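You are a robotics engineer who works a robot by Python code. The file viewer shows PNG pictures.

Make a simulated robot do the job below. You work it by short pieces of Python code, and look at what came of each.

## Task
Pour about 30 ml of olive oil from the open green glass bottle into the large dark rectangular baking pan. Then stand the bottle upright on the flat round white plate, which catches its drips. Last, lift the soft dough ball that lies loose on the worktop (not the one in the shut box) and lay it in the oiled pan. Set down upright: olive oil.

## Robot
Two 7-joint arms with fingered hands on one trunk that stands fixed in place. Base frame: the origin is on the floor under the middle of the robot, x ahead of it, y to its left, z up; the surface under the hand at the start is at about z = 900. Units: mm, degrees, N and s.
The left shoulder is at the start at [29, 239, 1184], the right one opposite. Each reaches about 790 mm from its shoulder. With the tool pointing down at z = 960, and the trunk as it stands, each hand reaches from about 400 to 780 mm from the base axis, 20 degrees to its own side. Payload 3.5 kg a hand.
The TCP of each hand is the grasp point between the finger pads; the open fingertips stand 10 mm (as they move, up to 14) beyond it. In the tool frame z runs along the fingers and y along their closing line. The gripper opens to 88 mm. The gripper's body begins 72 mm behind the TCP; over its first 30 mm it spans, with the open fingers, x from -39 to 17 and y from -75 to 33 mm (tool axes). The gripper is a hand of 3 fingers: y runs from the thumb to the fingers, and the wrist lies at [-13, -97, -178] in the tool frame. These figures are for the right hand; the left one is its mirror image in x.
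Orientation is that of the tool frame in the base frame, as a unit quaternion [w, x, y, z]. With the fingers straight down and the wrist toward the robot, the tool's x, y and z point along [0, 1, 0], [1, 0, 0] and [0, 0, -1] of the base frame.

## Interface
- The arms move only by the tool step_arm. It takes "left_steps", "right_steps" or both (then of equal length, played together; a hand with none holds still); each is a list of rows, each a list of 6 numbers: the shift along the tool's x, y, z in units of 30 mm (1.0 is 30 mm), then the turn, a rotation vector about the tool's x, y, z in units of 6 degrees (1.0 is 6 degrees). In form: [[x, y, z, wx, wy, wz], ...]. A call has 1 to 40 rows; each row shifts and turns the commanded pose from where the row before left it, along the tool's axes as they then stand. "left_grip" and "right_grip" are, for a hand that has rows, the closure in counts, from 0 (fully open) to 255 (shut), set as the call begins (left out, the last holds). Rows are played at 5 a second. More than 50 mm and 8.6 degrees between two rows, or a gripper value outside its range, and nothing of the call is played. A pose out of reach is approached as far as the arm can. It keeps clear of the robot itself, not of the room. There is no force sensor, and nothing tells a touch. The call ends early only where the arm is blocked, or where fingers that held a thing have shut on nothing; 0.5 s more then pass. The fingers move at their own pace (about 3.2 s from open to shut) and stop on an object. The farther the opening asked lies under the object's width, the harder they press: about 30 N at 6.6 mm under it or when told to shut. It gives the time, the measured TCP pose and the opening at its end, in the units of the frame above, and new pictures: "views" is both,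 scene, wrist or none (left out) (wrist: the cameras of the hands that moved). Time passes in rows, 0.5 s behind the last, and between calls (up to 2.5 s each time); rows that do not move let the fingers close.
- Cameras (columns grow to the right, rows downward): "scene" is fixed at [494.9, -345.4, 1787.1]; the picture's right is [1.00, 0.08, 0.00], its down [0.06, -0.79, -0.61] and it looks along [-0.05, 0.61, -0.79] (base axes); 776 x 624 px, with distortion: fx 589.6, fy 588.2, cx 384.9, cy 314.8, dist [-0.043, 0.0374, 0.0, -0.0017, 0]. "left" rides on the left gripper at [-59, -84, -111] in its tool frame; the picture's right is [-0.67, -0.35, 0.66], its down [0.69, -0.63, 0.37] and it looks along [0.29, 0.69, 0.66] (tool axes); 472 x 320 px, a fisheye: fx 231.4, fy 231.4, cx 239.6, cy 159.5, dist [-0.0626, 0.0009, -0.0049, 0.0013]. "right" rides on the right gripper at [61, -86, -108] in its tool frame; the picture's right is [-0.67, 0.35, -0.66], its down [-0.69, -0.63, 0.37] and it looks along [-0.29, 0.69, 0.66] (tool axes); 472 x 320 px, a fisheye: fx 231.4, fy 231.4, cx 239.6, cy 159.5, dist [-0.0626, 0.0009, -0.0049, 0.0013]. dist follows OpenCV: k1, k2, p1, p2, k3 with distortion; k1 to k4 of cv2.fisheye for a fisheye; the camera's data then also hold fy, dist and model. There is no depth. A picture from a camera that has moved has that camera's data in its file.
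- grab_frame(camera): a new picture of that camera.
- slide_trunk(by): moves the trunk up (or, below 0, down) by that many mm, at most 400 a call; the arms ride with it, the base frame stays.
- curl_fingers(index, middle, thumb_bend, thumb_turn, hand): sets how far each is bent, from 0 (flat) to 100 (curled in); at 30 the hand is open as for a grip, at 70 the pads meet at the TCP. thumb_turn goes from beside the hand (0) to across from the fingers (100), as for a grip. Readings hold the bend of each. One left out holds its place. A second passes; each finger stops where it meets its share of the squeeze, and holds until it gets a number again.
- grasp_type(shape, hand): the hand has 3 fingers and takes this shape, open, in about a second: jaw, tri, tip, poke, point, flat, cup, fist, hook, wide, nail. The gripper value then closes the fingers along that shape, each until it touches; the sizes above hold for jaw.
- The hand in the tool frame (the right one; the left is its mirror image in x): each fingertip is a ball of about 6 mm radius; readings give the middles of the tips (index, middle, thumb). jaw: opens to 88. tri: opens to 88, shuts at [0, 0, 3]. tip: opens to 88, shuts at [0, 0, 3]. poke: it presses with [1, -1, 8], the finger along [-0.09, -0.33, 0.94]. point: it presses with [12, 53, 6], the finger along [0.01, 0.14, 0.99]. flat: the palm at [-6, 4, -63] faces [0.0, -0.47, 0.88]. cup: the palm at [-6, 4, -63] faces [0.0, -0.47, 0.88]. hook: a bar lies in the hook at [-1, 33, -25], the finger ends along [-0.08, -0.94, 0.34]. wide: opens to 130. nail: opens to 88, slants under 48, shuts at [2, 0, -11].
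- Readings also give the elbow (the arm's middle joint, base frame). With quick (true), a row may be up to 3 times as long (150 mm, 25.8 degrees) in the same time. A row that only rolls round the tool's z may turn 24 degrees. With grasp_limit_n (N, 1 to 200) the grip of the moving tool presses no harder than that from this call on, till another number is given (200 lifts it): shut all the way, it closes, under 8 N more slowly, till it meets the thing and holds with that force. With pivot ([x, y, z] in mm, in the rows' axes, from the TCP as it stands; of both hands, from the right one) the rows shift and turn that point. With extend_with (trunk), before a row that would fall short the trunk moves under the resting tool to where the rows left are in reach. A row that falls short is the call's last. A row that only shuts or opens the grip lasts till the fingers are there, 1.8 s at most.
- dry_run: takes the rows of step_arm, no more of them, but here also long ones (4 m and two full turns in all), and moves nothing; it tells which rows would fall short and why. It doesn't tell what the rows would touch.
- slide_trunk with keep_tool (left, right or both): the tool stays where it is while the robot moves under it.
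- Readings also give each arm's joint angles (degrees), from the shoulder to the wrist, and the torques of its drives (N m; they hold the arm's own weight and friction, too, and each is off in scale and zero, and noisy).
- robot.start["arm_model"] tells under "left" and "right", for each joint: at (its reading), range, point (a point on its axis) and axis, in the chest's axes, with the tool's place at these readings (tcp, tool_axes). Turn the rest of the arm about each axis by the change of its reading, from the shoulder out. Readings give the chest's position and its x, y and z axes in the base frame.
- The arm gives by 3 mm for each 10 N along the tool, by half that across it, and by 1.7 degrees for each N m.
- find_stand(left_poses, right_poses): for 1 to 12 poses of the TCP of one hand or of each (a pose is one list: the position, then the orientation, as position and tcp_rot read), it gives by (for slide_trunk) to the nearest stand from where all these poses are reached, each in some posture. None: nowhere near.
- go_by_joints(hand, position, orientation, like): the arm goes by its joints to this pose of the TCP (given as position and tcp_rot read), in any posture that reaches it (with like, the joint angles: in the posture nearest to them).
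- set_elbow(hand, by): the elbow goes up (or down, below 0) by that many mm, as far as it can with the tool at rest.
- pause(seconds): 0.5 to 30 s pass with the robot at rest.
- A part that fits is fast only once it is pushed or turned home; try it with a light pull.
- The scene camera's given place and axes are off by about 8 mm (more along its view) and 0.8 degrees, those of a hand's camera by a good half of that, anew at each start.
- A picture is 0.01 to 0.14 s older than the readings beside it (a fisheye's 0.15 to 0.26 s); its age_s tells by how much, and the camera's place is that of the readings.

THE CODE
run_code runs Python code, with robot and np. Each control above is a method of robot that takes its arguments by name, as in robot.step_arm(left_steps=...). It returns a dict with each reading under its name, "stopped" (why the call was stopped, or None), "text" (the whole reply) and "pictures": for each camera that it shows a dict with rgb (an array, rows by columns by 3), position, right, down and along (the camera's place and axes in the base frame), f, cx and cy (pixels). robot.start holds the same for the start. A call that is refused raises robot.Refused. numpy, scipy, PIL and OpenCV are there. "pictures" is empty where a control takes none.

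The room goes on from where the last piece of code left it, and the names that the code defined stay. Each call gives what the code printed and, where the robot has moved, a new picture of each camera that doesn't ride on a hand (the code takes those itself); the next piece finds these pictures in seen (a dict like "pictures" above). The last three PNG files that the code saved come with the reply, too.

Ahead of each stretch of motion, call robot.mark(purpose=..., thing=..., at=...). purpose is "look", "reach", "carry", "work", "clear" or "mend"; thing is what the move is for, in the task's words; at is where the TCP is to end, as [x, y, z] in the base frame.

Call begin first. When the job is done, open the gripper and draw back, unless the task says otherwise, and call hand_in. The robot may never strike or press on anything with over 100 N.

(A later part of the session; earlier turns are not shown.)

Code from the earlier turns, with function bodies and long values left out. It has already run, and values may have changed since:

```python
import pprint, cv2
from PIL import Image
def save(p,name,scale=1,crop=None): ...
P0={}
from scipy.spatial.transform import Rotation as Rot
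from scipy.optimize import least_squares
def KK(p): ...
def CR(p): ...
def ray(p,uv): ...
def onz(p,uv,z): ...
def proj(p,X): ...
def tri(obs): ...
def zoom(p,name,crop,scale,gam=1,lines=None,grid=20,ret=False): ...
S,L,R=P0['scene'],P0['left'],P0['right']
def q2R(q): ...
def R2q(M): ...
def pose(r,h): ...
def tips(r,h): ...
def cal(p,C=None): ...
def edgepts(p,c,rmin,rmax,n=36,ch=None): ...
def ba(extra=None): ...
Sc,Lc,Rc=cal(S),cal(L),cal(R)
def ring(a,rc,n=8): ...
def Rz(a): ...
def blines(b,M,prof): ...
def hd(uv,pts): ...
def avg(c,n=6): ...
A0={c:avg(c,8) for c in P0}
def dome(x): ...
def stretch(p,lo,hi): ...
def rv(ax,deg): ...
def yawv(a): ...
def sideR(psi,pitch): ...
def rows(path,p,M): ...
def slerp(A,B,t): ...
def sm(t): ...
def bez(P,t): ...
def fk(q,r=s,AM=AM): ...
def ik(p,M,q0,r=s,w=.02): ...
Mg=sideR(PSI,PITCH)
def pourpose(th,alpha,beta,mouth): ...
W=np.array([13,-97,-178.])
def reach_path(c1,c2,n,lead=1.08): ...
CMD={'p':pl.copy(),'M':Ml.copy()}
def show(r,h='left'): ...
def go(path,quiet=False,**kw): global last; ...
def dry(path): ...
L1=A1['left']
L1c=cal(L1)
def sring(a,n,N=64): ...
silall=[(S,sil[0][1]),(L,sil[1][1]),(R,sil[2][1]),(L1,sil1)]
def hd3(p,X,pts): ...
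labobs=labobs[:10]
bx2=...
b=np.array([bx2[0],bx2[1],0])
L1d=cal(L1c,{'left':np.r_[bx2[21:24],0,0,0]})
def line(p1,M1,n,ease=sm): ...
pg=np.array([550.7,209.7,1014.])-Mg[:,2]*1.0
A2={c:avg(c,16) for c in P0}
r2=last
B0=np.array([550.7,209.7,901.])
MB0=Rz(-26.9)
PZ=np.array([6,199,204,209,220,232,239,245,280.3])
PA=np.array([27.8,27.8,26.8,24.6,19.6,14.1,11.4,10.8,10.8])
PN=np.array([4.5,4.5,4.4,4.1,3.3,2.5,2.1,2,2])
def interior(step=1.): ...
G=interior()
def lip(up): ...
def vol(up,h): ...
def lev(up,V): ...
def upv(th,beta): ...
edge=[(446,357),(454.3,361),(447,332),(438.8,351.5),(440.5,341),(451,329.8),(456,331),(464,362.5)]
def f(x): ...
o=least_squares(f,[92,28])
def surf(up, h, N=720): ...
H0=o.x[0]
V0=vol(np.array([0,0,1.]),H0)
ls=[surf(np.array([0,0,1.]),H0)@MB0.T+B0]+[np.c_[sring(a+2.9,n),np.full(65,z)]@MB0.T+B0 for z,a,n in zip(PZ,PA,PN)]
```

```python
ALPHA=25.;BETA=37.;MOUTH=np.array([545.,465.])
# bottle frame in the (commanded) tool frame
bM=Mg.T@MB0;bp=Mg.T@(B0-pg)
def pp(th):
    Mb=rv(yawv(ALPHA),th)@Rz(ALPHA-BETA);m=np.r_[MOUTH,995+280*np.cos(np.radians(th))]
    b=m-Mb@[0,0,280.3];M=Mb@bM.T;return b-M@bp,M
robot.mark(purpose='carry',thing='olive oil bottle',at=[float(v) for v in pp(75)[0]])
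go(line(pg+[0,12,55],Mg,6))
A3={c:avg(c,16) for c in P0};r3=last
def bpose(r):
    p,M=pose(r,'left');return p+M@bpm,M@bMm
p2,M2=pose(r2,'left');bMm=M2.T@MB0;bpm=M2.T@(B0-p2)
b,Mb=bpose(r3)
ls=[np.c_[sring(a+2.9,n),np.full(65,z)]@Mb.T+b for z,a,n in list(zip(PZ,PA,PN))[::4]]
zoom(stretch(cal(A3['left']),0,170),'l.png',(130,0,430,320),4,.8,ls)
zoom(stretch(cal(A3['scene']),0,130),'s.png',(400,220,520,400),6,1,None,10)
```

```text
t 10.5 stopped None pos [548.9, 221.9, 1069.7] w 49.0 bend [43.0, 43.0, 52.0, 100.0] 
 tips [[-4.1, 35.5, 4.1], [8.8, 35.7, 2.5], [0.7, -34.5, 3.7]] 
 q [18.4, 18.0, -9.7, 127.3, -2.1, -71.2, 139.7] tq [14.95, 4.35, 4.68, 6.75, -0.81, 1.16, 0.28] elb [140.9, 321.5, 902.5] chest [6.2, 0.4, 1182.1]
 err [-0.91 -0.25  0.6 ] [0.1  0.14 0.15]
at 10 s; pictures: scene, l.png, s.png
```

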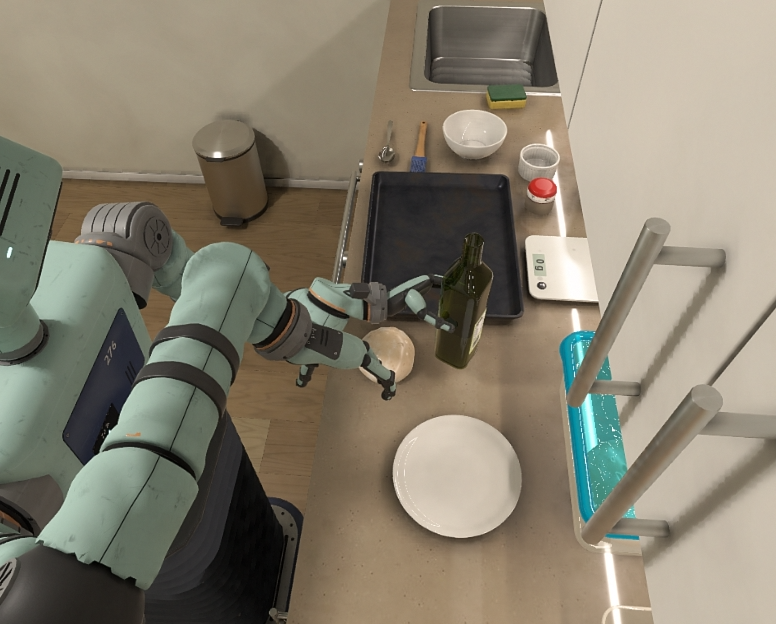

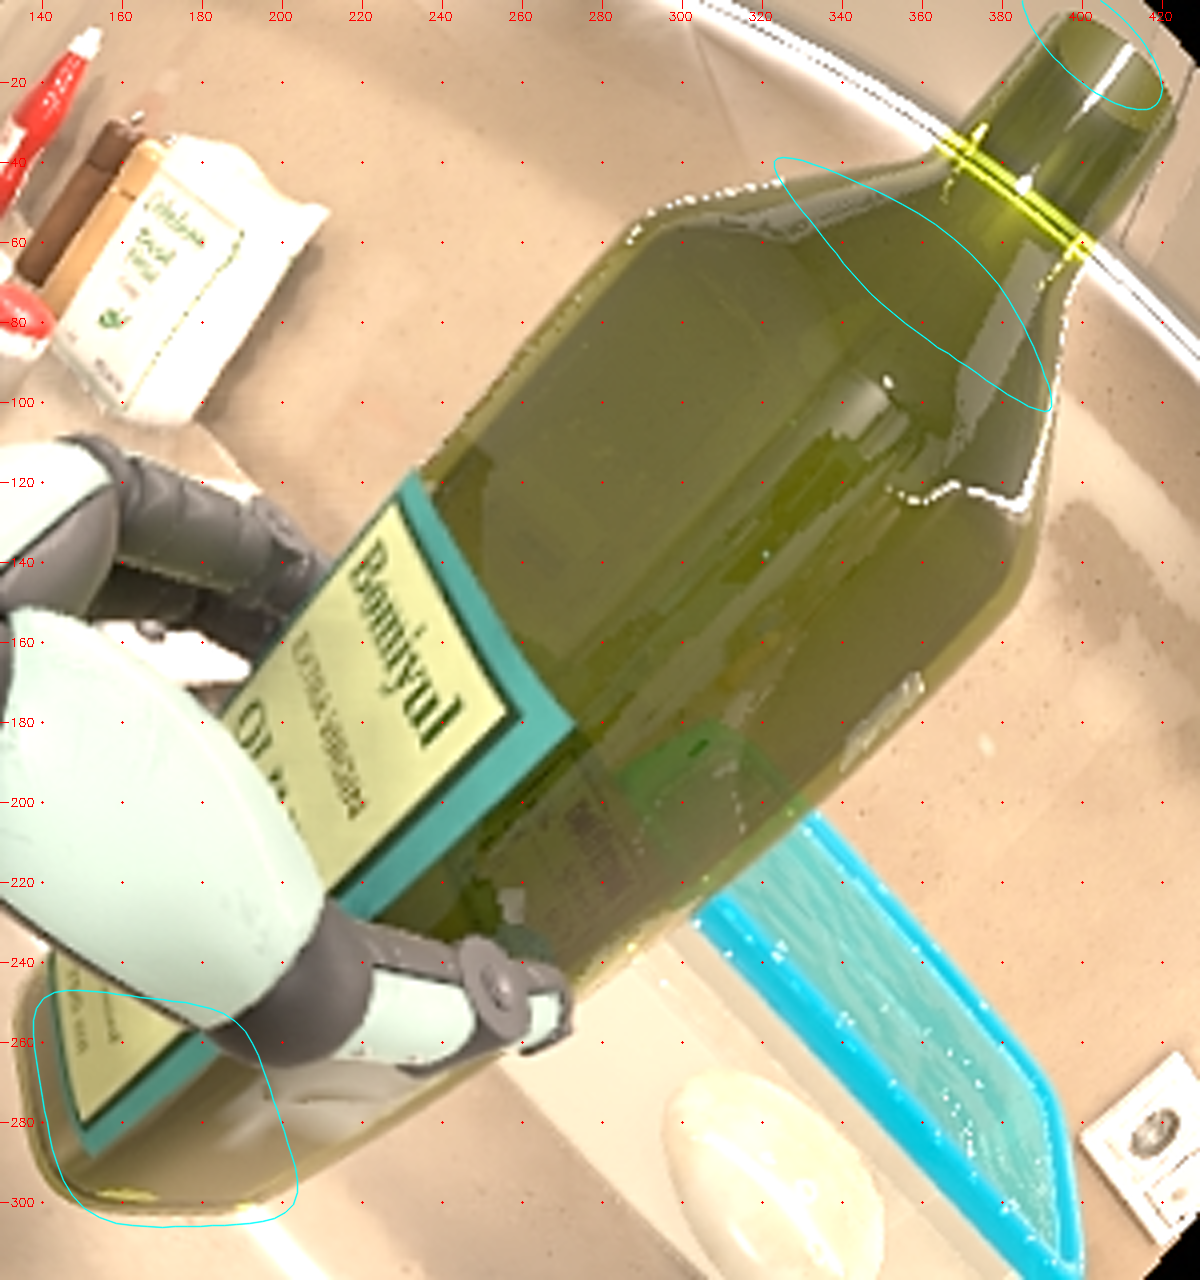

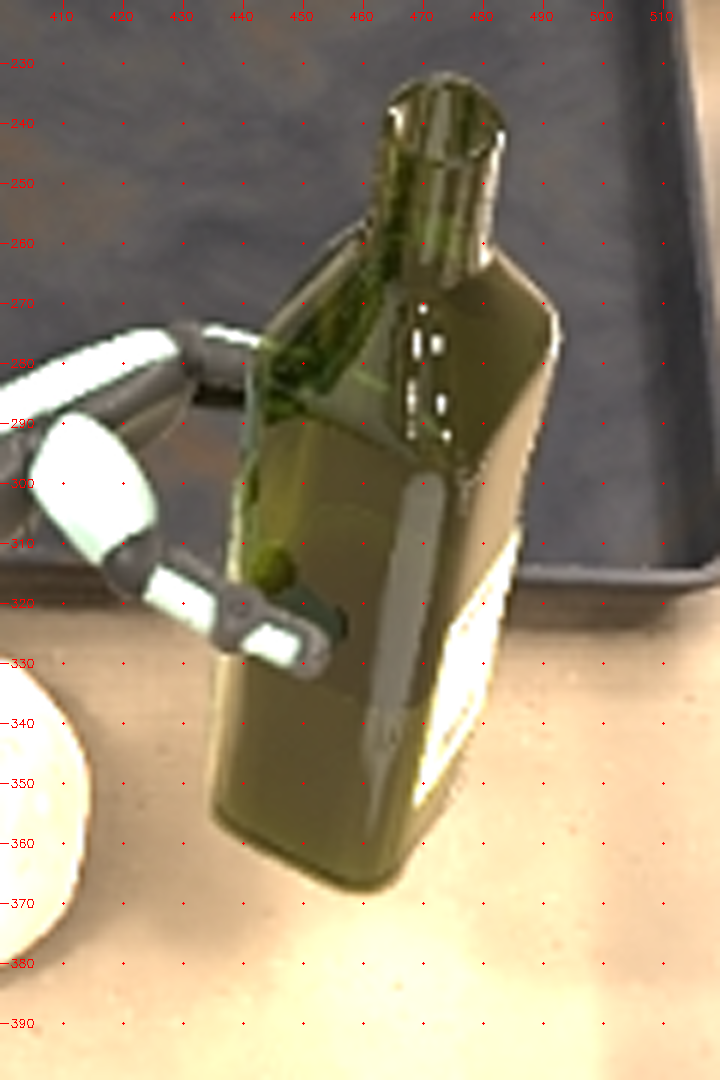

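```python
from scipy.ndimage import map_coordinates,gaussian_filter
ref=cal(A2['left'])
mask=np.zeros((320,472),np.uint8)
cv2.fillPoly(mask,[np.array([(230,121),(270,175),(218,220),(207,203),(190,178)])],1)
cv2.fillPoly(mask,[np.array([(148,246),(177,259),(157,287),(150,270)])],2)
vv,uu=np.nonzero(mask);grp=mask[vv,uu]
d=ray(ref,np.c_[uu,vv])@MB0;o_=MB0.T@(ref['position']-B0)
LP=o_+d*((-29-o_[0])/d[:,0])[:,None]
def feat(p,sg): return gaussian_filter(np.sqrt(p['rgb'][...,0].astype(float)),sg)
def samp(im,uv): return map_coordinates(im,[uv[:,1],uv[:,0]],order=1,mode='nearest')
# bottle in camera frame at the reference
cR0=CR(ref).T@MB0;ct0=CR(ref).T@(B0-ref['position']);GC=np.array([0,0,113.])
def bworld(p,x):
    Rb=Rot.from_rotvec(np.radians(x[3:])).as_matrix()
    return p['position']+CR(p)@(ct0+cR0@(x[:3]+GC-Rb@GC)),CR(p)@cR0@Rb
def track(p,x0):
    p=cal(p);x=np.array(x0,float)
    for sg in (3,1.5,.7):
        T=samp(feat(ref,sg),np.c_[uu,vv]);I=feat(p,sg)
        def f(x):
            b,M=bworld(p,x);v=samp(I,proj(p,LP@M.T+b));r=np.zeros(len(v))
            for g in (1,2):
                k=grp==g;r[k]=(v[k]-v[k].mean())/v[k].std()-(T[k]-T[k].mean())/T[k].std()
            return np.r_[r,(x-x0)*(.3 if sg>1 else .02)]
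        o=least_squares(f,x,loss='soft_l1',f_scale=.3,diff_step=None);x=o.x
    return x,np.std(o.fun)
def outl(b,Mb): return [np.c_[sring(a+2.9,n),np.full(65,z)]@Mb.T+b for z,a,n in list(zip(PZ,PA,PN))[::4]]
x3,e=track(A3['left'],np.array([0,0,-2,0,2,0.]));print(x3,e)
b,Mb=bworld(cal(A3['left']),x3);print(b,Mb[:,2])
zoom(stretch(cal(A3['left']),0,170),'l.png',(130,0,430,320),3,.8,outl(b,Mb))
zoom(stretch(cal(A3['scene']),0,130),'s.png',(400,220,520,400),5,1,outl(b,Mb),10)
BETA=20.;ALPHA=22.;MOUTH=np.array([545.,460.]);ZM=1020.
def sethold(p,x):
    global bM,bp
    b,Mb=bworld(cal(p),x);bM=CMD['M'].T@Mb;bp=CMD['M'].T@(b-CMD['p'])
sethold(A3['left'],x3)
def pp(th):
    Mb=rv(yawv(ALPHA),th)@Rz(ALPHA-BETA);m=np.r_[MOUTH,ZM+280*np.cos(np.radians(th))]
    b=m-Mb@[0,0,280.3];M=Mb@bM.T;return b-M@bp,M
TH1=70;pe,Me=pp(TH1);p0,M0=CMD['p'].copy(),CMD['M'].copy();Mu=Rz(ALPHA-BETA)@bM.T
cp=[]
for t in np.linspace(0,1,27)[1:]:
    cp.append((bez([p0,p0+[0,110,35],pe+[15,-60,65],pe],sm(t)),rv(yawv(ALPHA),TH1*sm((t-.3)/.7))@slerp(M0,Mu,sm(t/.8))))
for p,M in cp[1::2]:
    b=p+M@bp;Mb=M@bM;print(p.round(),'low',round(outl(b,Mb)[0][:,2].min()-5),'mouth',(b+Mb[:,2]*280).round(),'wrist',(p+M@W).round())
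for th in (80,88,92):
    p,M=pp(th);print(th,p.round(),'wrist',(p+M@W).round(),'cam',(p+M@[-59,-84,-111]).round(),'flange',(p+M@[13,-50,-115]).round(),'base',(p+M@bp).round())
dry(cp+[pp(t) for t in (76,82,88,94)])
```

```text
[-0.1   0.12 -1.96  1.7   1.21 -0.21] 0.10421186916413427
[550.43 226.36 953.07] [ 0.01 -0.03  1.  ]
[ 550.  228. 1071.] low 955 mouth [ 553.  223. 1235.] wrist [ 347.  220. 1076.]
[ 549.  244. 1076.] low 959 mouth [ 552.  240. 1239.] wrist [ 347.  229. 1081.]
[ 547.  272. 1082.] low 966 mouth [ 550.  268. 1246.] wrist [ 346.  246. 1087.]
[ 543.  309. 1090.] low 974 mouth [ 546.  306. 1254.] wrist [ 344.  270. 1095.]
[ 537.  355. 1096.] low 979 mouth [ 542.  345. 1260.] wrist [ 341.  301. 1102.]
[ 528.  405. 1101.] low 981 mouth [ 541.  379. 1262.] wrist [ 337.  337. 1107.]
[ 519.  456. 1102.] low 981 mouth [ 540.  407. 1256.] wrist [ 332.  375. 1104.]
[ 509.  503. 1098.] low 980 mouth [ 541.  428. 1240.] wrist [ 327.  412. 1094.]
[ 500.  542. 1091.] low 981 mouth [ 542.  442. 1214.] wrist [ 322.  446. 1078.]
[ 494.  570. 1081.] low 981 mouth [ 543.  451. 1182.] wrist [ 315.  475. 1060.]
[ 489.  589. 1071.] low 983 mouth [ 544.  457. 1150.] wrist [ 310.  497. 1046.]
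[ 487.  599. 1062.] low 984 mouth [ 545.  459. 1125.] wrist [ 306.  510. 1036.]
[ 486.  602. 1059.] low 984 mouth [ 545.  460. 1116.] wrist [ 305.  514. 1032.]
80 [ 483.  609. 1040.] wrist [ 300.  525. 1011.] cam [ 393.  491. 1011.] flange [ 366.  563. 1032.] base [ 442.  716. 1020.]
88 [ 482.  612. 1024.] wrist [298. 531. 994.] cam [391. 498. 985.] flange [ 365.  566. 1016.] base [ 440.  720. 1020.]
92 [ 482.  612. 1015.] wrist [297. 533. 985.] cam [390. 500. 972.] flange [ 365.  567. 1008.] base [ 440.  720. 1020.]
every row is in reach
left fingertips at the last pose, as now bent (base frame): [[497.0, 613.0, 1044.0], [491.0, 624.0, 1046.0], [471.0, 610.0, 980.0]]
at 10 s; pictures: scene, l.png, s.png
```

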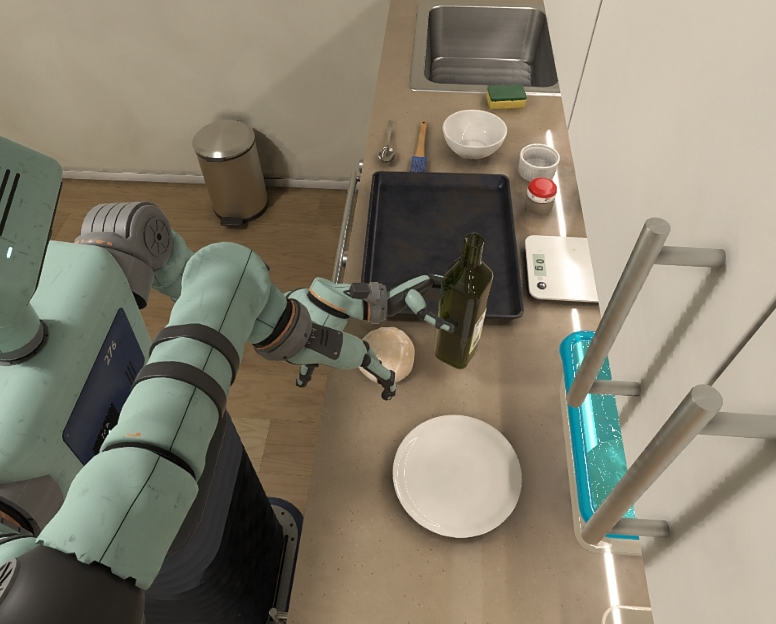

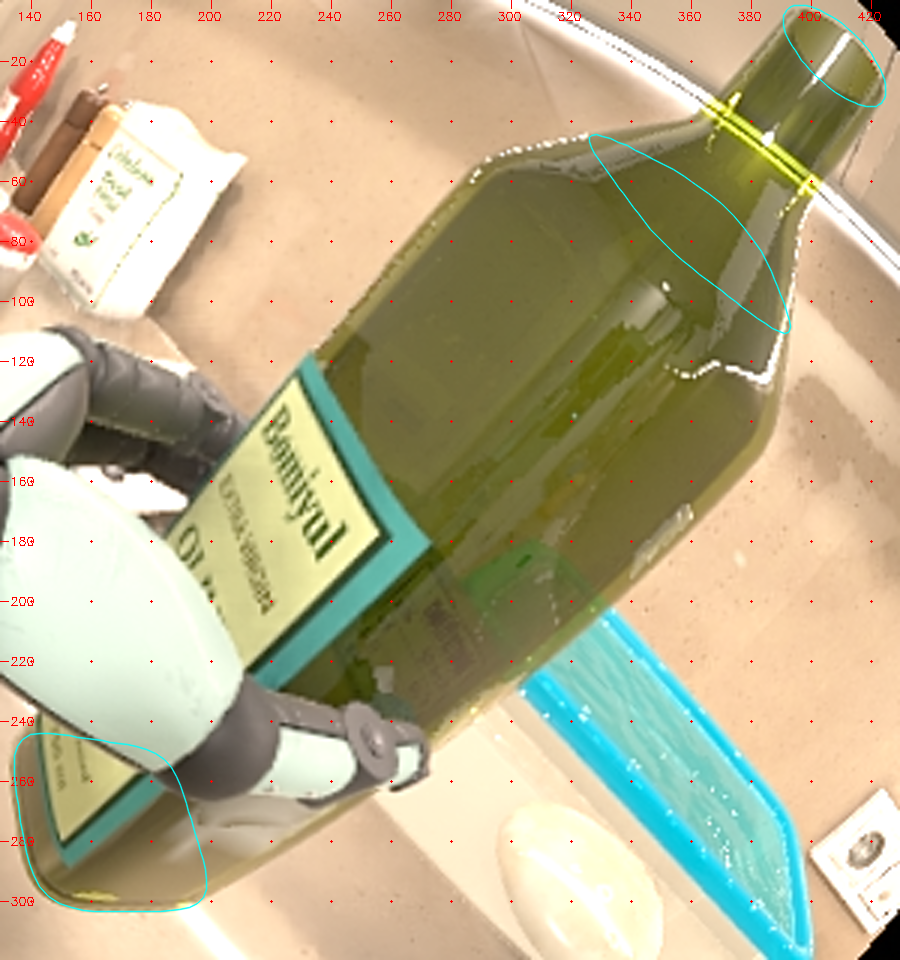

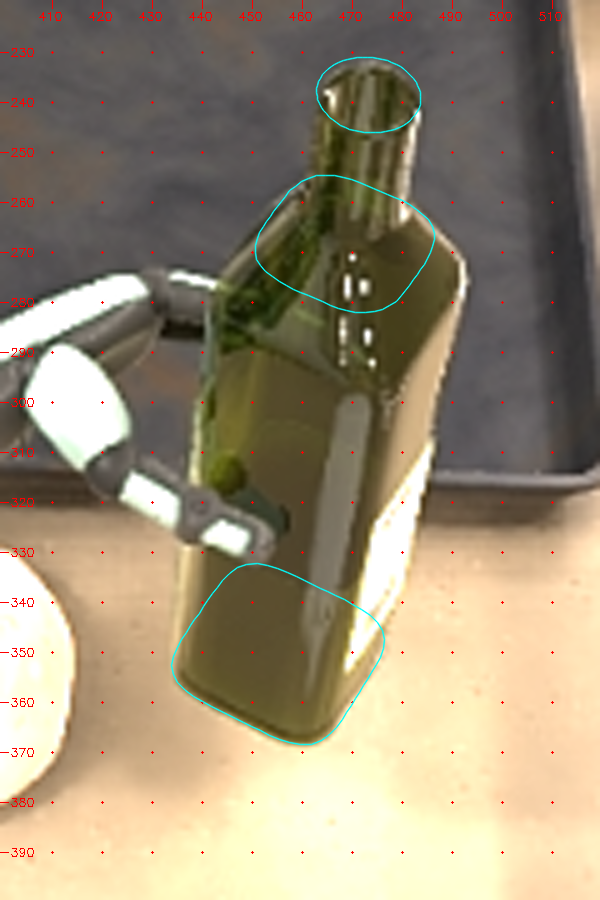

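```python
robot.mark(purpose='carry',thing='olive oil bottle',at=[float(v) for v in pe])
go(cp)
def state(n=16,x0=None,cams=('scene','left','right')):
    global xb
    A={c:avg(c,n if c!='scene' else 3) for c in cams}
    xb,e=track(A['left'],xb if x0 is None else x0);b,Mb=bworld(cal(A['left']),xb);up=Mb[2]
    A.update(x=xb,b=b,Mb=Mb,up=up,r=last)
    print('x',xb,'fit',round(e,3),'tilt',round(np.degrees(np.arccos(up[2])),2),'beta',round(np.degrees(np.arctan2(-up[0],up[1])),1),'mouth',b+Mb[:,2]*280.3)
    return A
A4=state(x0=x3)
def view(A,V=None):
    ls=[surf(A['up'],lev(A['up'],v))@A['Mb'].T+A['b'] for v in (V or [V0])]
    Image.fromarray(np.hstack([zoom(stretch(cal(A['left']),0,140),'',(200,0,440,260),4,.8,l,20,True) for l in (None,ls)])).save('l.png')
    Image.fromarray(np.hstack([zoom(stretch(cal(A['scene']),0,130),'',(360,140,500,290),6,.9,l,10,True) for l in (None,ls+outl(A['b'],A['Mb'])[2:])])).save('s.png')
view(A4)
```

```text
t 16.7 stopped None pos [485.0, 601.7, 1060.7] w 48.3 bend [44.0, 44.0, 51.0, 99.0] 
 tips [[-3.2, 34.3, 3.7], [10.1, 33.9, 3.8], [0.1, -35.2, 3.1]] 
 q [-7.9, 54.6, 16.7, 105.4, -35.4, -38.6, 125.9] tq [8.15, 18.73, 12.36, 4.63, -0.95, -0.44, 0.12] elb [16.1, 492.0, 1011.4] chest [5.9, 1.9, 1180.8]
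 err [-0.88 -0.63  1.59] [-0.18  0.36 -0.1 ]
x [ 6.1   1.   -5.86 -3.33 -0.56 -3.32] fit 0.666 tilt 64.61 beta 23.7 mouth [ 548.21  472.37 1128.74]
at 17 s; pictures: scene, l.png, s.png
```

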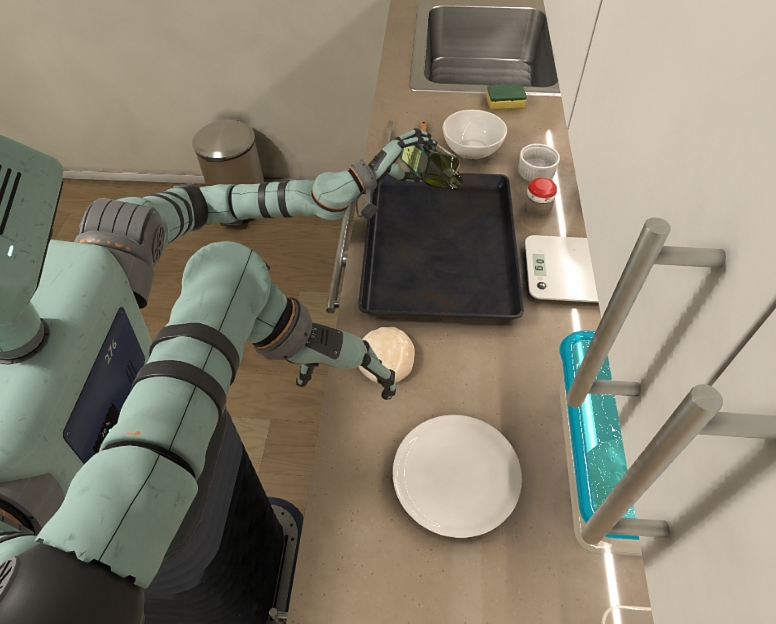

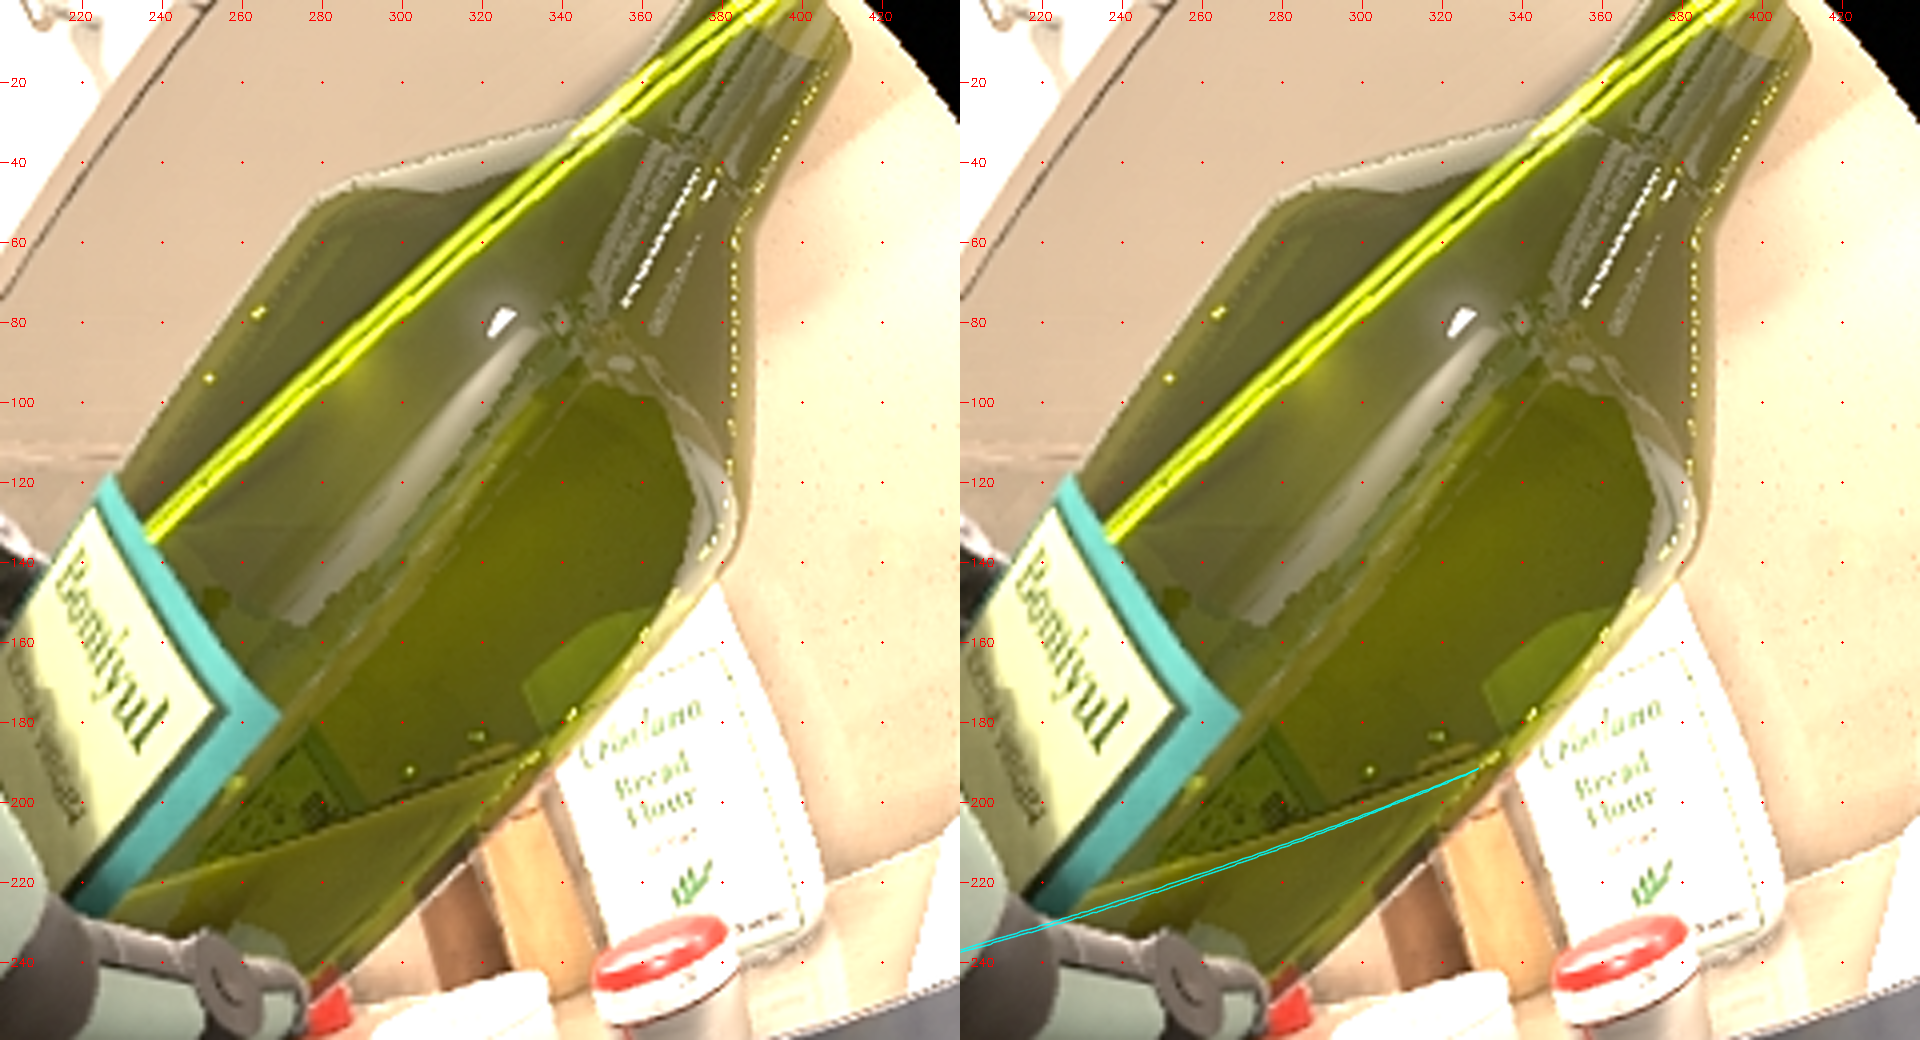

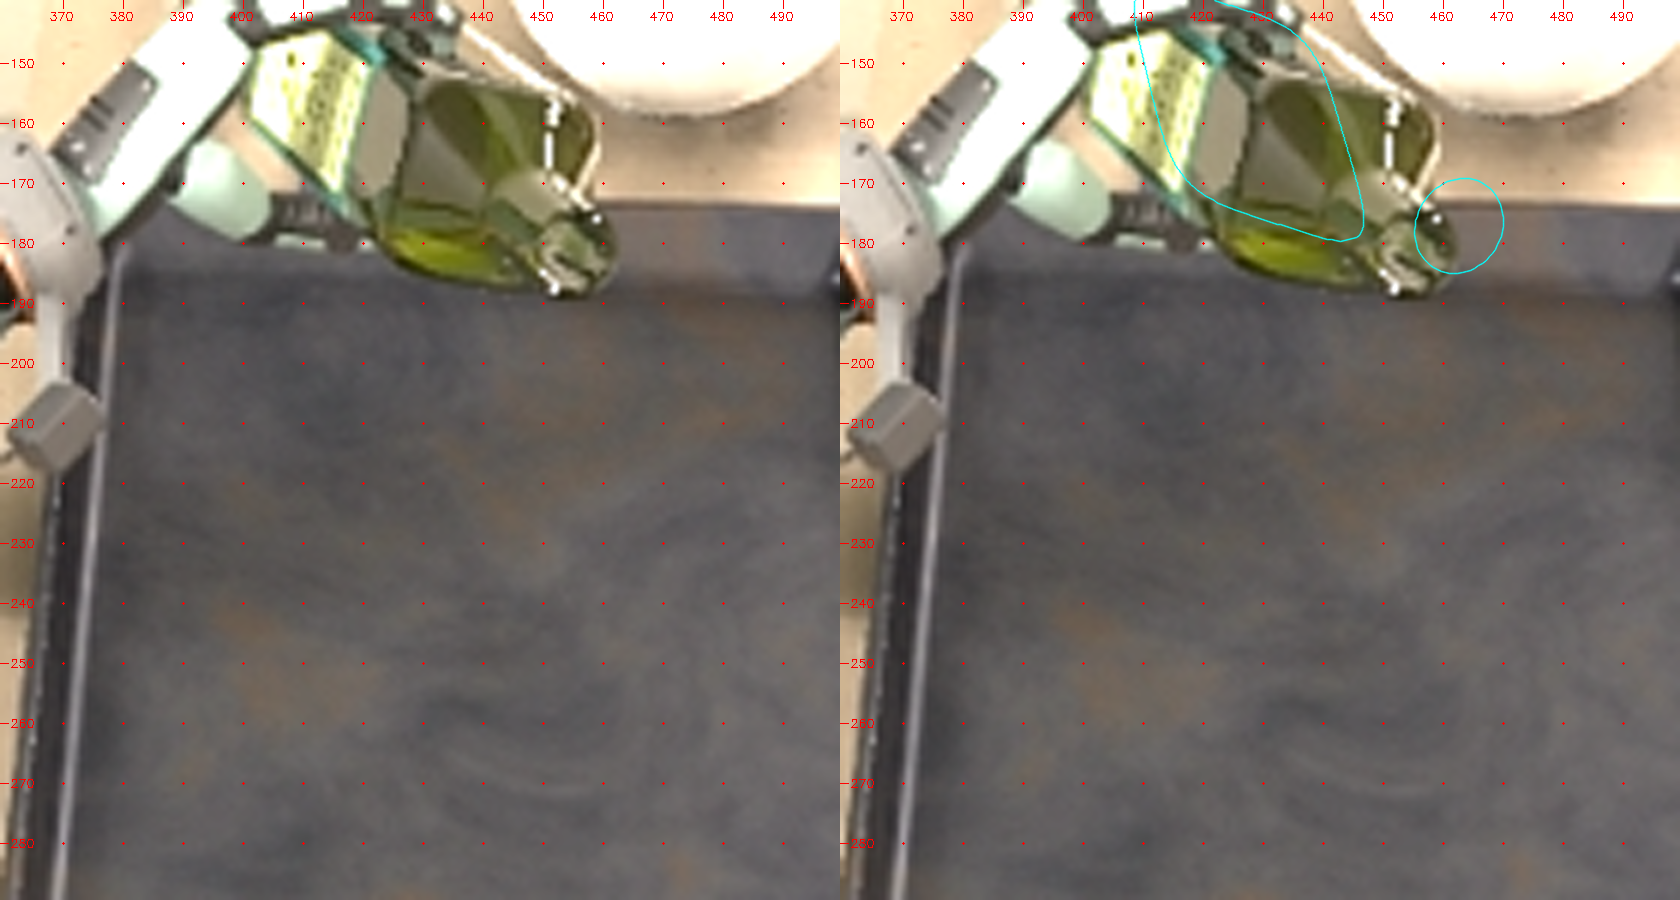

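```python
def feats(p,sg):
    l=np.log(p['rgb'].astype(float)+4);g=l.mean(2)
    return [gaussian_filter(l[...,1]-l[...,0],sg)*1.0,(gaussian_filter(g,sg)-gaussian_filter(g,sg*2.5))*4]
def silpts(p,b,M):
    # outline points (bottle frame) and outward normals in the picture
    o=M.T@(p['position']-b);out=[]
    for z in list(range(20,80,10))+list(range(125,196,10))+[212,218,224,230]+list(range(248,277,6)):
        X=[np.c_[sring(np.interp(zz,PZ,PA)+2.9,np.interp(zz,PZ,PN),360),np.full(361,zz)] for zz in (z,z+.5)]
        N=np.cross(X[0][1:]-X[0][:-1],X[1][:-1]-X[0][:-1]);N/=np.linalg.norm(N,axis=1)[:,None];v=((X[0][:-1]-o)*N).sum(1)
        for i in np.nonzero(np.sign(v)!=np.sign(np.roll(v,1)))[0]:
            side=int(X[0][i,1]>0)
            if side and (z<165 or z>256): continue
            out.append((z,side,X[0][i],N[i]))
    return out
def silmeas(p,b,M,rng=4):
    sp=silpts(p,b,M);X=np.array([s_[2] for s_ in sp]);N=np.array([s_[3] for s_ in sp])
    uv=proj(p,X@M.T+b);n=proj(p,(X+N*.3)@M.T+b)-uv;n/=np.linalg.norm(n,axis=1)[:,None]
    g=gaussian_filter(p['rgb'].astype(float).mean(2),.6);ts=np.arange(-rng,rng,.1);off=[]
    for u,k in zip(uv,n):
        tt=np.array([-k[1],k[0]]);f=sum(samp(g,u+tt*j+ts[:,None]*k) for j in range(-3,4));off.append(ts[np.argmax(gaussian_filter(np.gradient(f),4))])
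    return sp,X,uv,n,np.array(off)
def track(p,x0,ws=.25):
    p=cal(p);x=np.array(x0,float)
    for sg in (3,1.5,.8):
        T=[samp(a,np.c_[uu,vv]) for a in feats(ref,sg)];I=feats(p,sg)
        if sg<1: sp,X,uv0,n,off=silmeas(p,*bworld(p,x))
        def f(x):
            b,M=bworld(p,x);uv=proj(p,LP@M.T+b);r=[]
            for a,t in zip(I,T):
                v=samp(a,uv)-t;r.append((v-v.mean())*(1 if sg<2 or a is I[0] else .2))
            if sg<1: r.append((((proj(p,X@M.T+b)-uv0)*n).sum(1)-off)*ws)
            return np.r_[np.concatenate(r),(x-x0)*(.05 if sg>1 else .01)]
        o=least_squares(f,x,loss='cauchy',f_scale=.15);x=o.x
    return x,np.median(np.abs(o.fun))
for A,x0 in ((A2,np.zeros(6)+.1),(A3,x3),(A4,x3),(A4,np.array([0,0,-2,0,-2,0.1]))):
    print(track(A['left'],x0),track(A['left'],x0,0)[0])
A4=state(32,x0=np.array([0,0,-2,0,-2,0.1]));view(A4)
zoom(cal(A4['left']),'l2.png',(100,0,440,320),3,.6,outl(A4['b'],A4['Mb']))
```

```text
(array([-0., -0.,  0.,  0., -0., -0.]), np.float64(1.063720993916172e-05)) [ 0.  0. -0. -0.  0.  0.]
(array([-0.04,  0.16, -1.95,  1.69,  1.15, -0.2 ]), np.float64(0.011020724541990467)) [-0.04  0.16 -1.95  1.7   1.15 -0.2 ]
(array([ 0.61, -0.99, -0.89, -0.97, -3.13,  0.33]), np.float64(0.03660060404414475)) [ 0.65 -0.91 -0.92 -0.97 -3.13  0.38]
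(array([ 0.61, -0.99, -0.89, -0.97, -3.13,  0.33]), np.float64(0.03659478097403204)) [ 0.65 -0.91 -0.92 -0.97 -3.13  0.38]
x [ 0.61 -0.99 -0.89 -0.97 -3.13  0.33] fit 0.036 tilt 65.96 beta 18.6 mouth [ 535.93  461.02 1127.04]
at 17 s; pictures: l.png, s.png, l2.png
```

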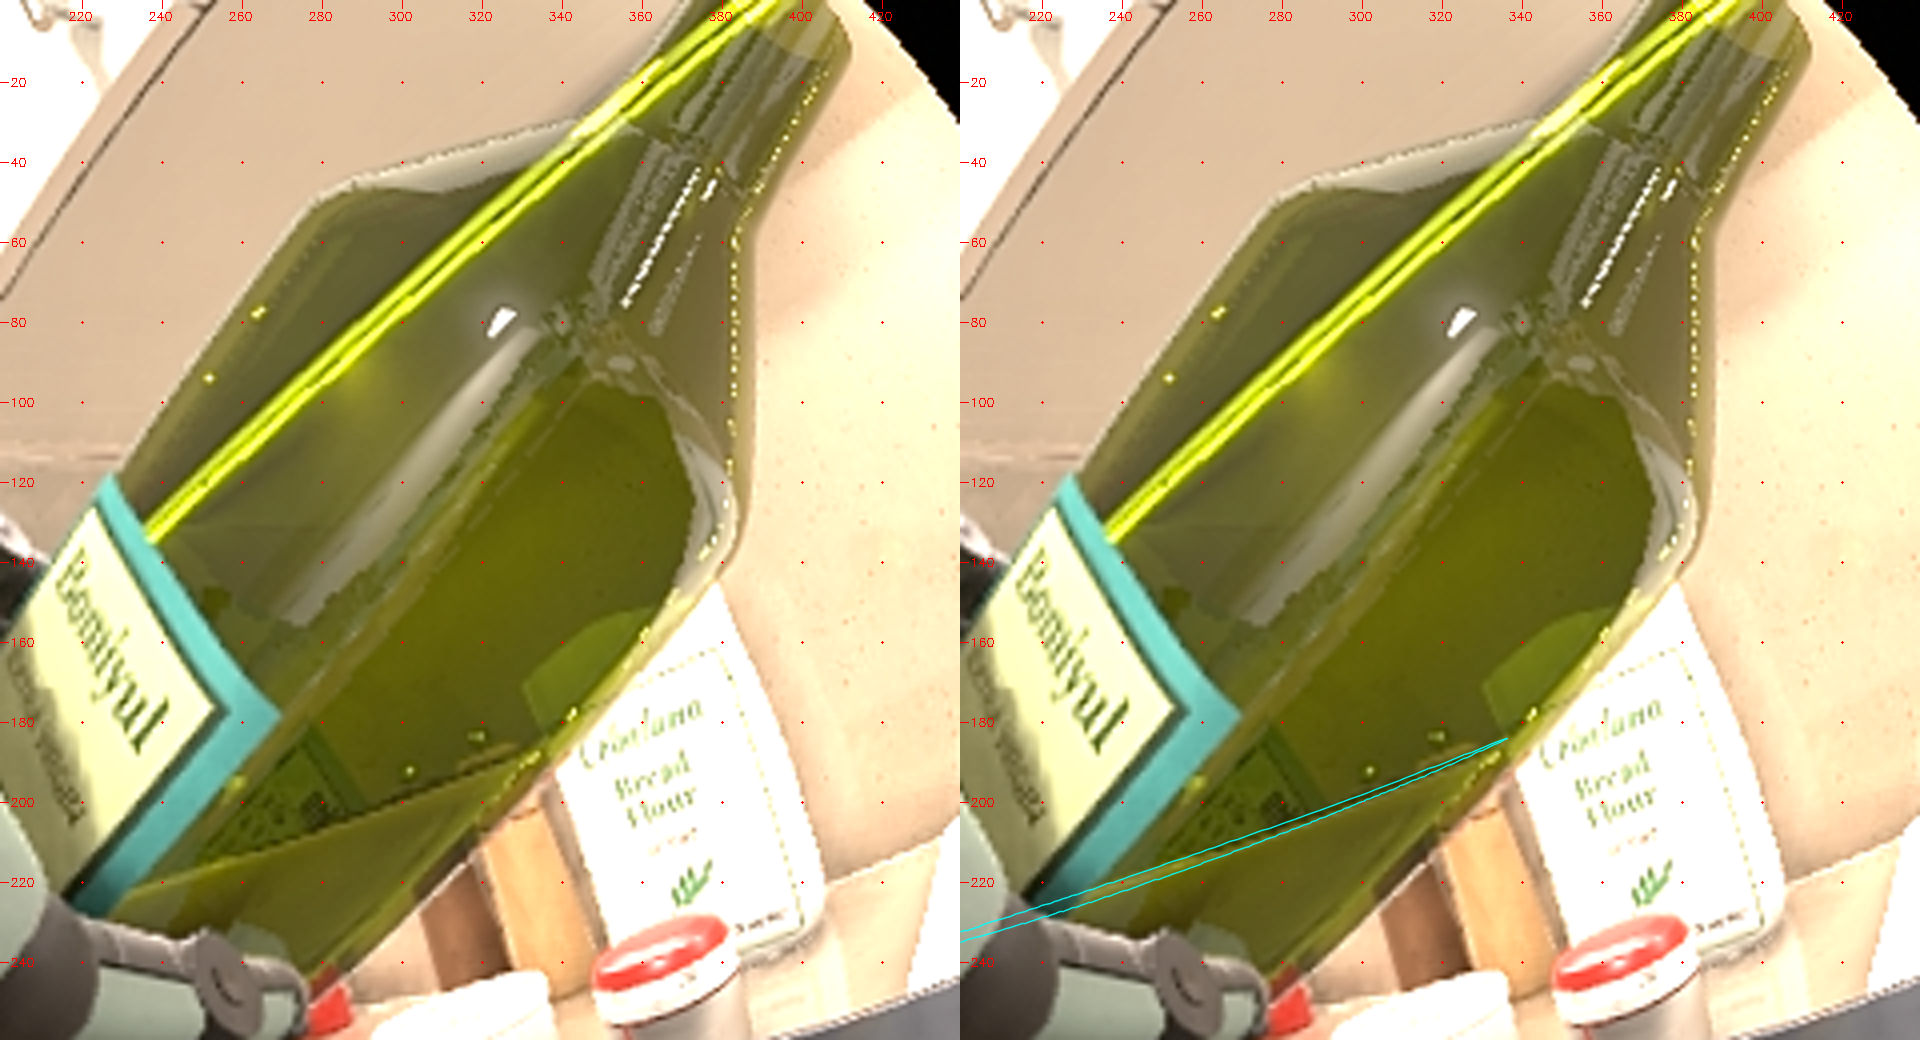

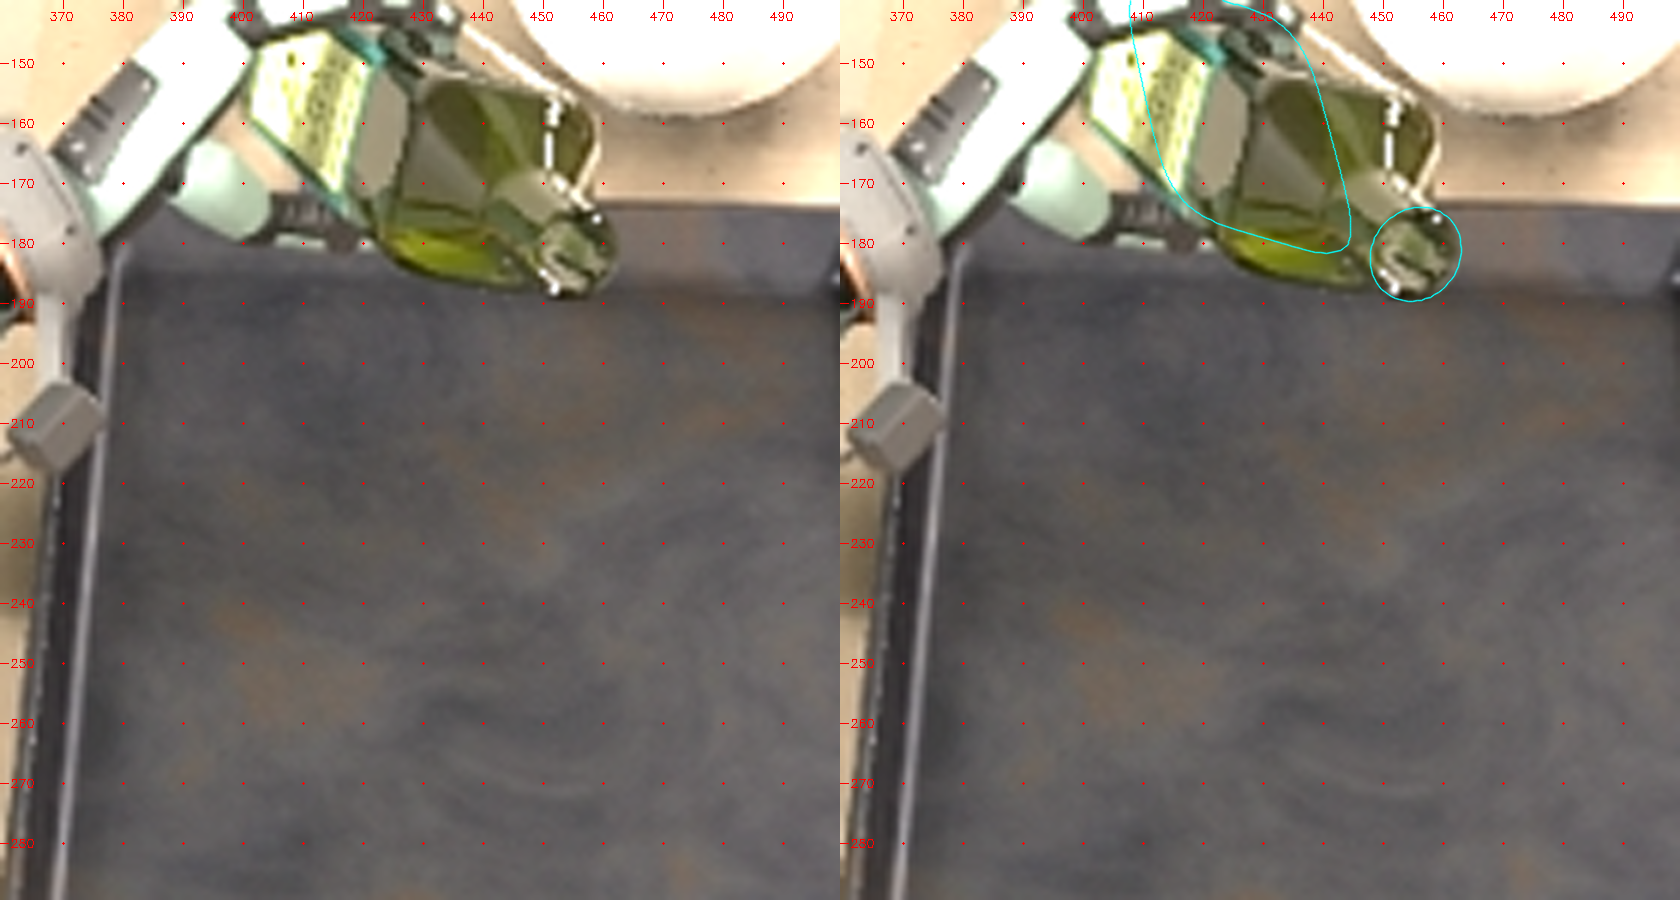

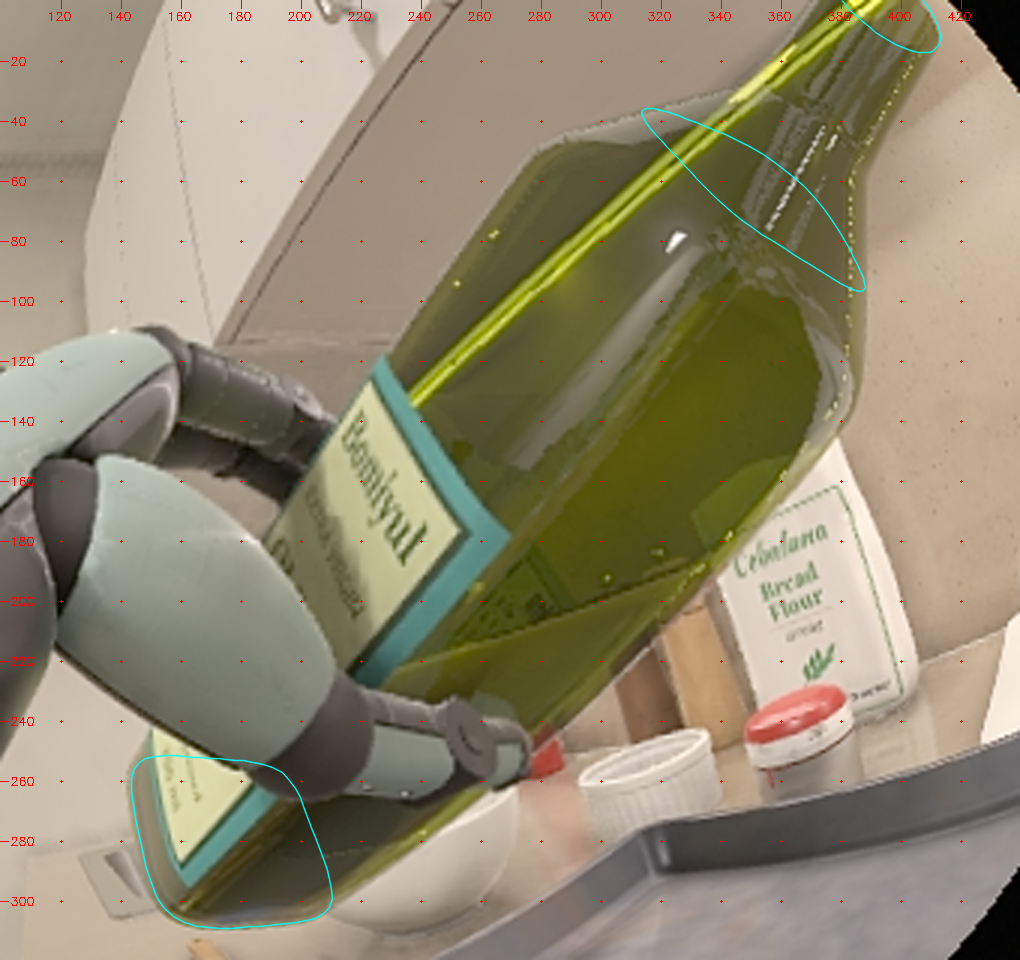

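```python
G2=G[::3]
def vtab(up):
    hs=np.sort(G@up);return hs
def gauge(A,Vs=np.arange(170,320,1.),zs=np.arange(110,280,1.),far=False):
    p=cal(A['left']);up=A['up'];hs=vtab(up)[(Vs*1000).astype(int)]
    dn=np.arctan2(-up[1],-up[0]);t=dn+(1 if far else -1)*np.linspace(-.9,np.pi*.9,500)
    X=np.zeros((len(Vs),len(zs),3));ok=np.zeros((len(Vs),len(zs)),bool)
    for j,z in enumerate(zs):
        a,n=np.interp(z,PZ,PA),np.interp(z,PZ,PN);r=a/(np.abs(np.cos(t))**n+np.abs(np.sin(t))**n)**(1/n)
        Q=np.c_[r*np.cos(t),r*np.sin(t),np.full(len(t),z)];h=Q@up;i0,i1=np.argmin(h),np.argmax(h);Q,h=Q[i0:i1],h[i0:i1]
        for k in range(3): X[:,j,k]=np.interp(hs,h,Q[:,k])
        ok[:,j]=(hs>h[0])&(hs<h[-1])
    uv=proj(p,X.reshape(-1,3)@A['Mb'].T+A['b'])
    im=np.stack([map_coordinates(p['rgb'][...,c].astype(float),[uv[:,1],uv[:,0]],order=3,mode='nearest') for c in range(3)],-1).reshape(len(Vs),len(zs),3)
    return im*ok[...,None],Vs,zs
def gimg(A,hi=110,sc=5,**k):
    im,Vs,zs=gauge(A,**k);o=np.ascontiguousarray(cv2.resize((np.clip(im[::-1]/hi,0,1)**.8*255).astype(np.uint8),None,fx=sc,fy=3,interpolation=cv2.INTER_LINEAR))
    for v in range(180,320,10):
        y=int((Vs[-1]-v+.5)*3);cv2.putText(o,str(v),(0,y+4),0,.4,(255,0,0),1)
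        for z in range(120,280,20): cv2.circle(o,(int((z-zs[0]+.5)*sc),y),1,(255,0,0),-1)
    for z in range(120,280,20): cv2.putText(o,str(z),(int((z-zs[0]+.5)*sc)-10,12),0,.4,(255,0,0),1)
    return o
def gread(A,bands,lo=190,hi=290,sign=1):
    im,Vs,zs=gauge(A);out=[]
    for a,b in bands:
        f=np.log(im[:,(zs>=a)&(zs<b),0].mean(1)+3);g=-sign*np.gradient(gaussian_filter(f,2.5));g[(Vs<lo)|(Vs>hi)]=0;i=np.argmax(g);out.append((int(Vs[i]),round(float(g[i]),3)))
    return out
print(gread(A4,[(130,140),(140,150),(150,158)],220,275))
Image.fromarray(gimg(A4)).save('g.png')
```

```text
[(251, 0.061), (247, 0.091), (247, 0.08)]
at 17 s; pictures: g.png
```

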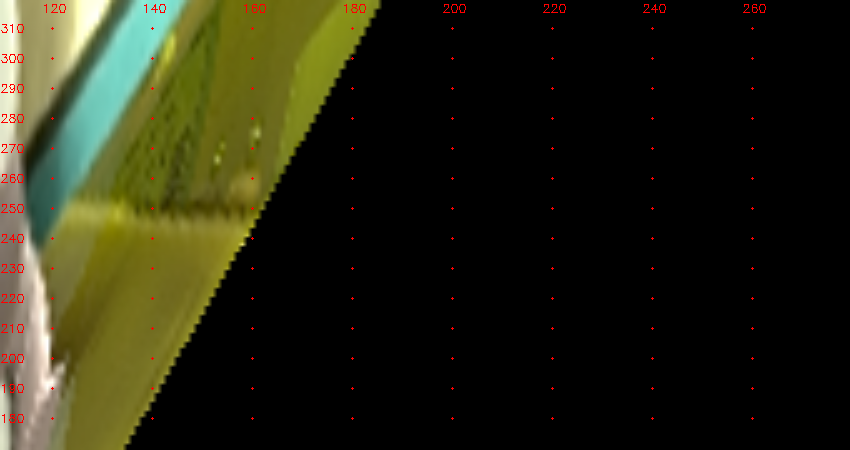

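```python
sethold(A4['left'],A4['x'])
ax=A4['Mb'][:,2];ALPHA=float(np.degrees(np.arctan2(ax[1],ax[0]))+90);BETA=19.;MOUTH=np.array([537.,459.]);ZM=1018.
print(ALPHA,pp(66)[0],CMD['p'])
def tilt(a,b,n,ease=sm):
    p0,M0=CMD['p'].copy(),CMD['M'].copy();pa,Ma=pp(a);out=[]
    for t in np.linspace(0,1,n+1)[1:]:
        e=ease(t);p,M=pp(a+(b-a)*e);out.append((p+(p0-pa)*(1-e),slerp(M0@Ma.T,np.eye(3),e)@M))
    return out
p,M=pp(90);print('cam at 90',p+M@[-59,-84,-111])
robot.mark(purpose='work',thing='olive oil bottle',at=[float(v) for v in pp(88)[0]])
TH=81.;go(tilt(66,TH,8))
A5=state(32);view(A5,[247])
Image.fromarray(gimg(A5)).save('g.png')
print(gread(A5,[(160,175),(175,190),(190,200),(210,220)],220,275))
```

```text
18.574055064553377 [ 486.93  600.36 1064.08] [ 485.88  602.33 1059.11]
cam at 90 [389.42 505.1  968.8 ]
t 18.7 stopped None pos [480.7, 612.3, 1037.1] w 49.2 bend [45.0, 44.0, 50.0, 100.0] 
 tips [[-6.3, 33.2, 4.0], [8.7, 34.1, 4.6], [0.6, -34.8, 3.1]] 
 q [-9.1, 54.0, 15.1, 100.1, -56.0, -32.6, 128.9] tq [8.17, 19.28, 12.1, 4.51, -0.76, -0.82, 0.19] elb [9.8, 490.5, 1008.1] chest [5.8, 2.0, 1180.8]
 err [-2.27  0.14  1.98] [-0.13  0.32  0.1 ]
x [ 0.43 -1.84 -0.02 -1.36 -2.37  0.25] fit 0.036 tilt 80.85 beta 19.3 mouth [ 537.61  459.35 1061.39]
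[(238, 0.036), (230, 0.08), (224, 0.111), (246, 0.011)]
at 20 s; pictures: scene, l.png, s.png, g.png
```

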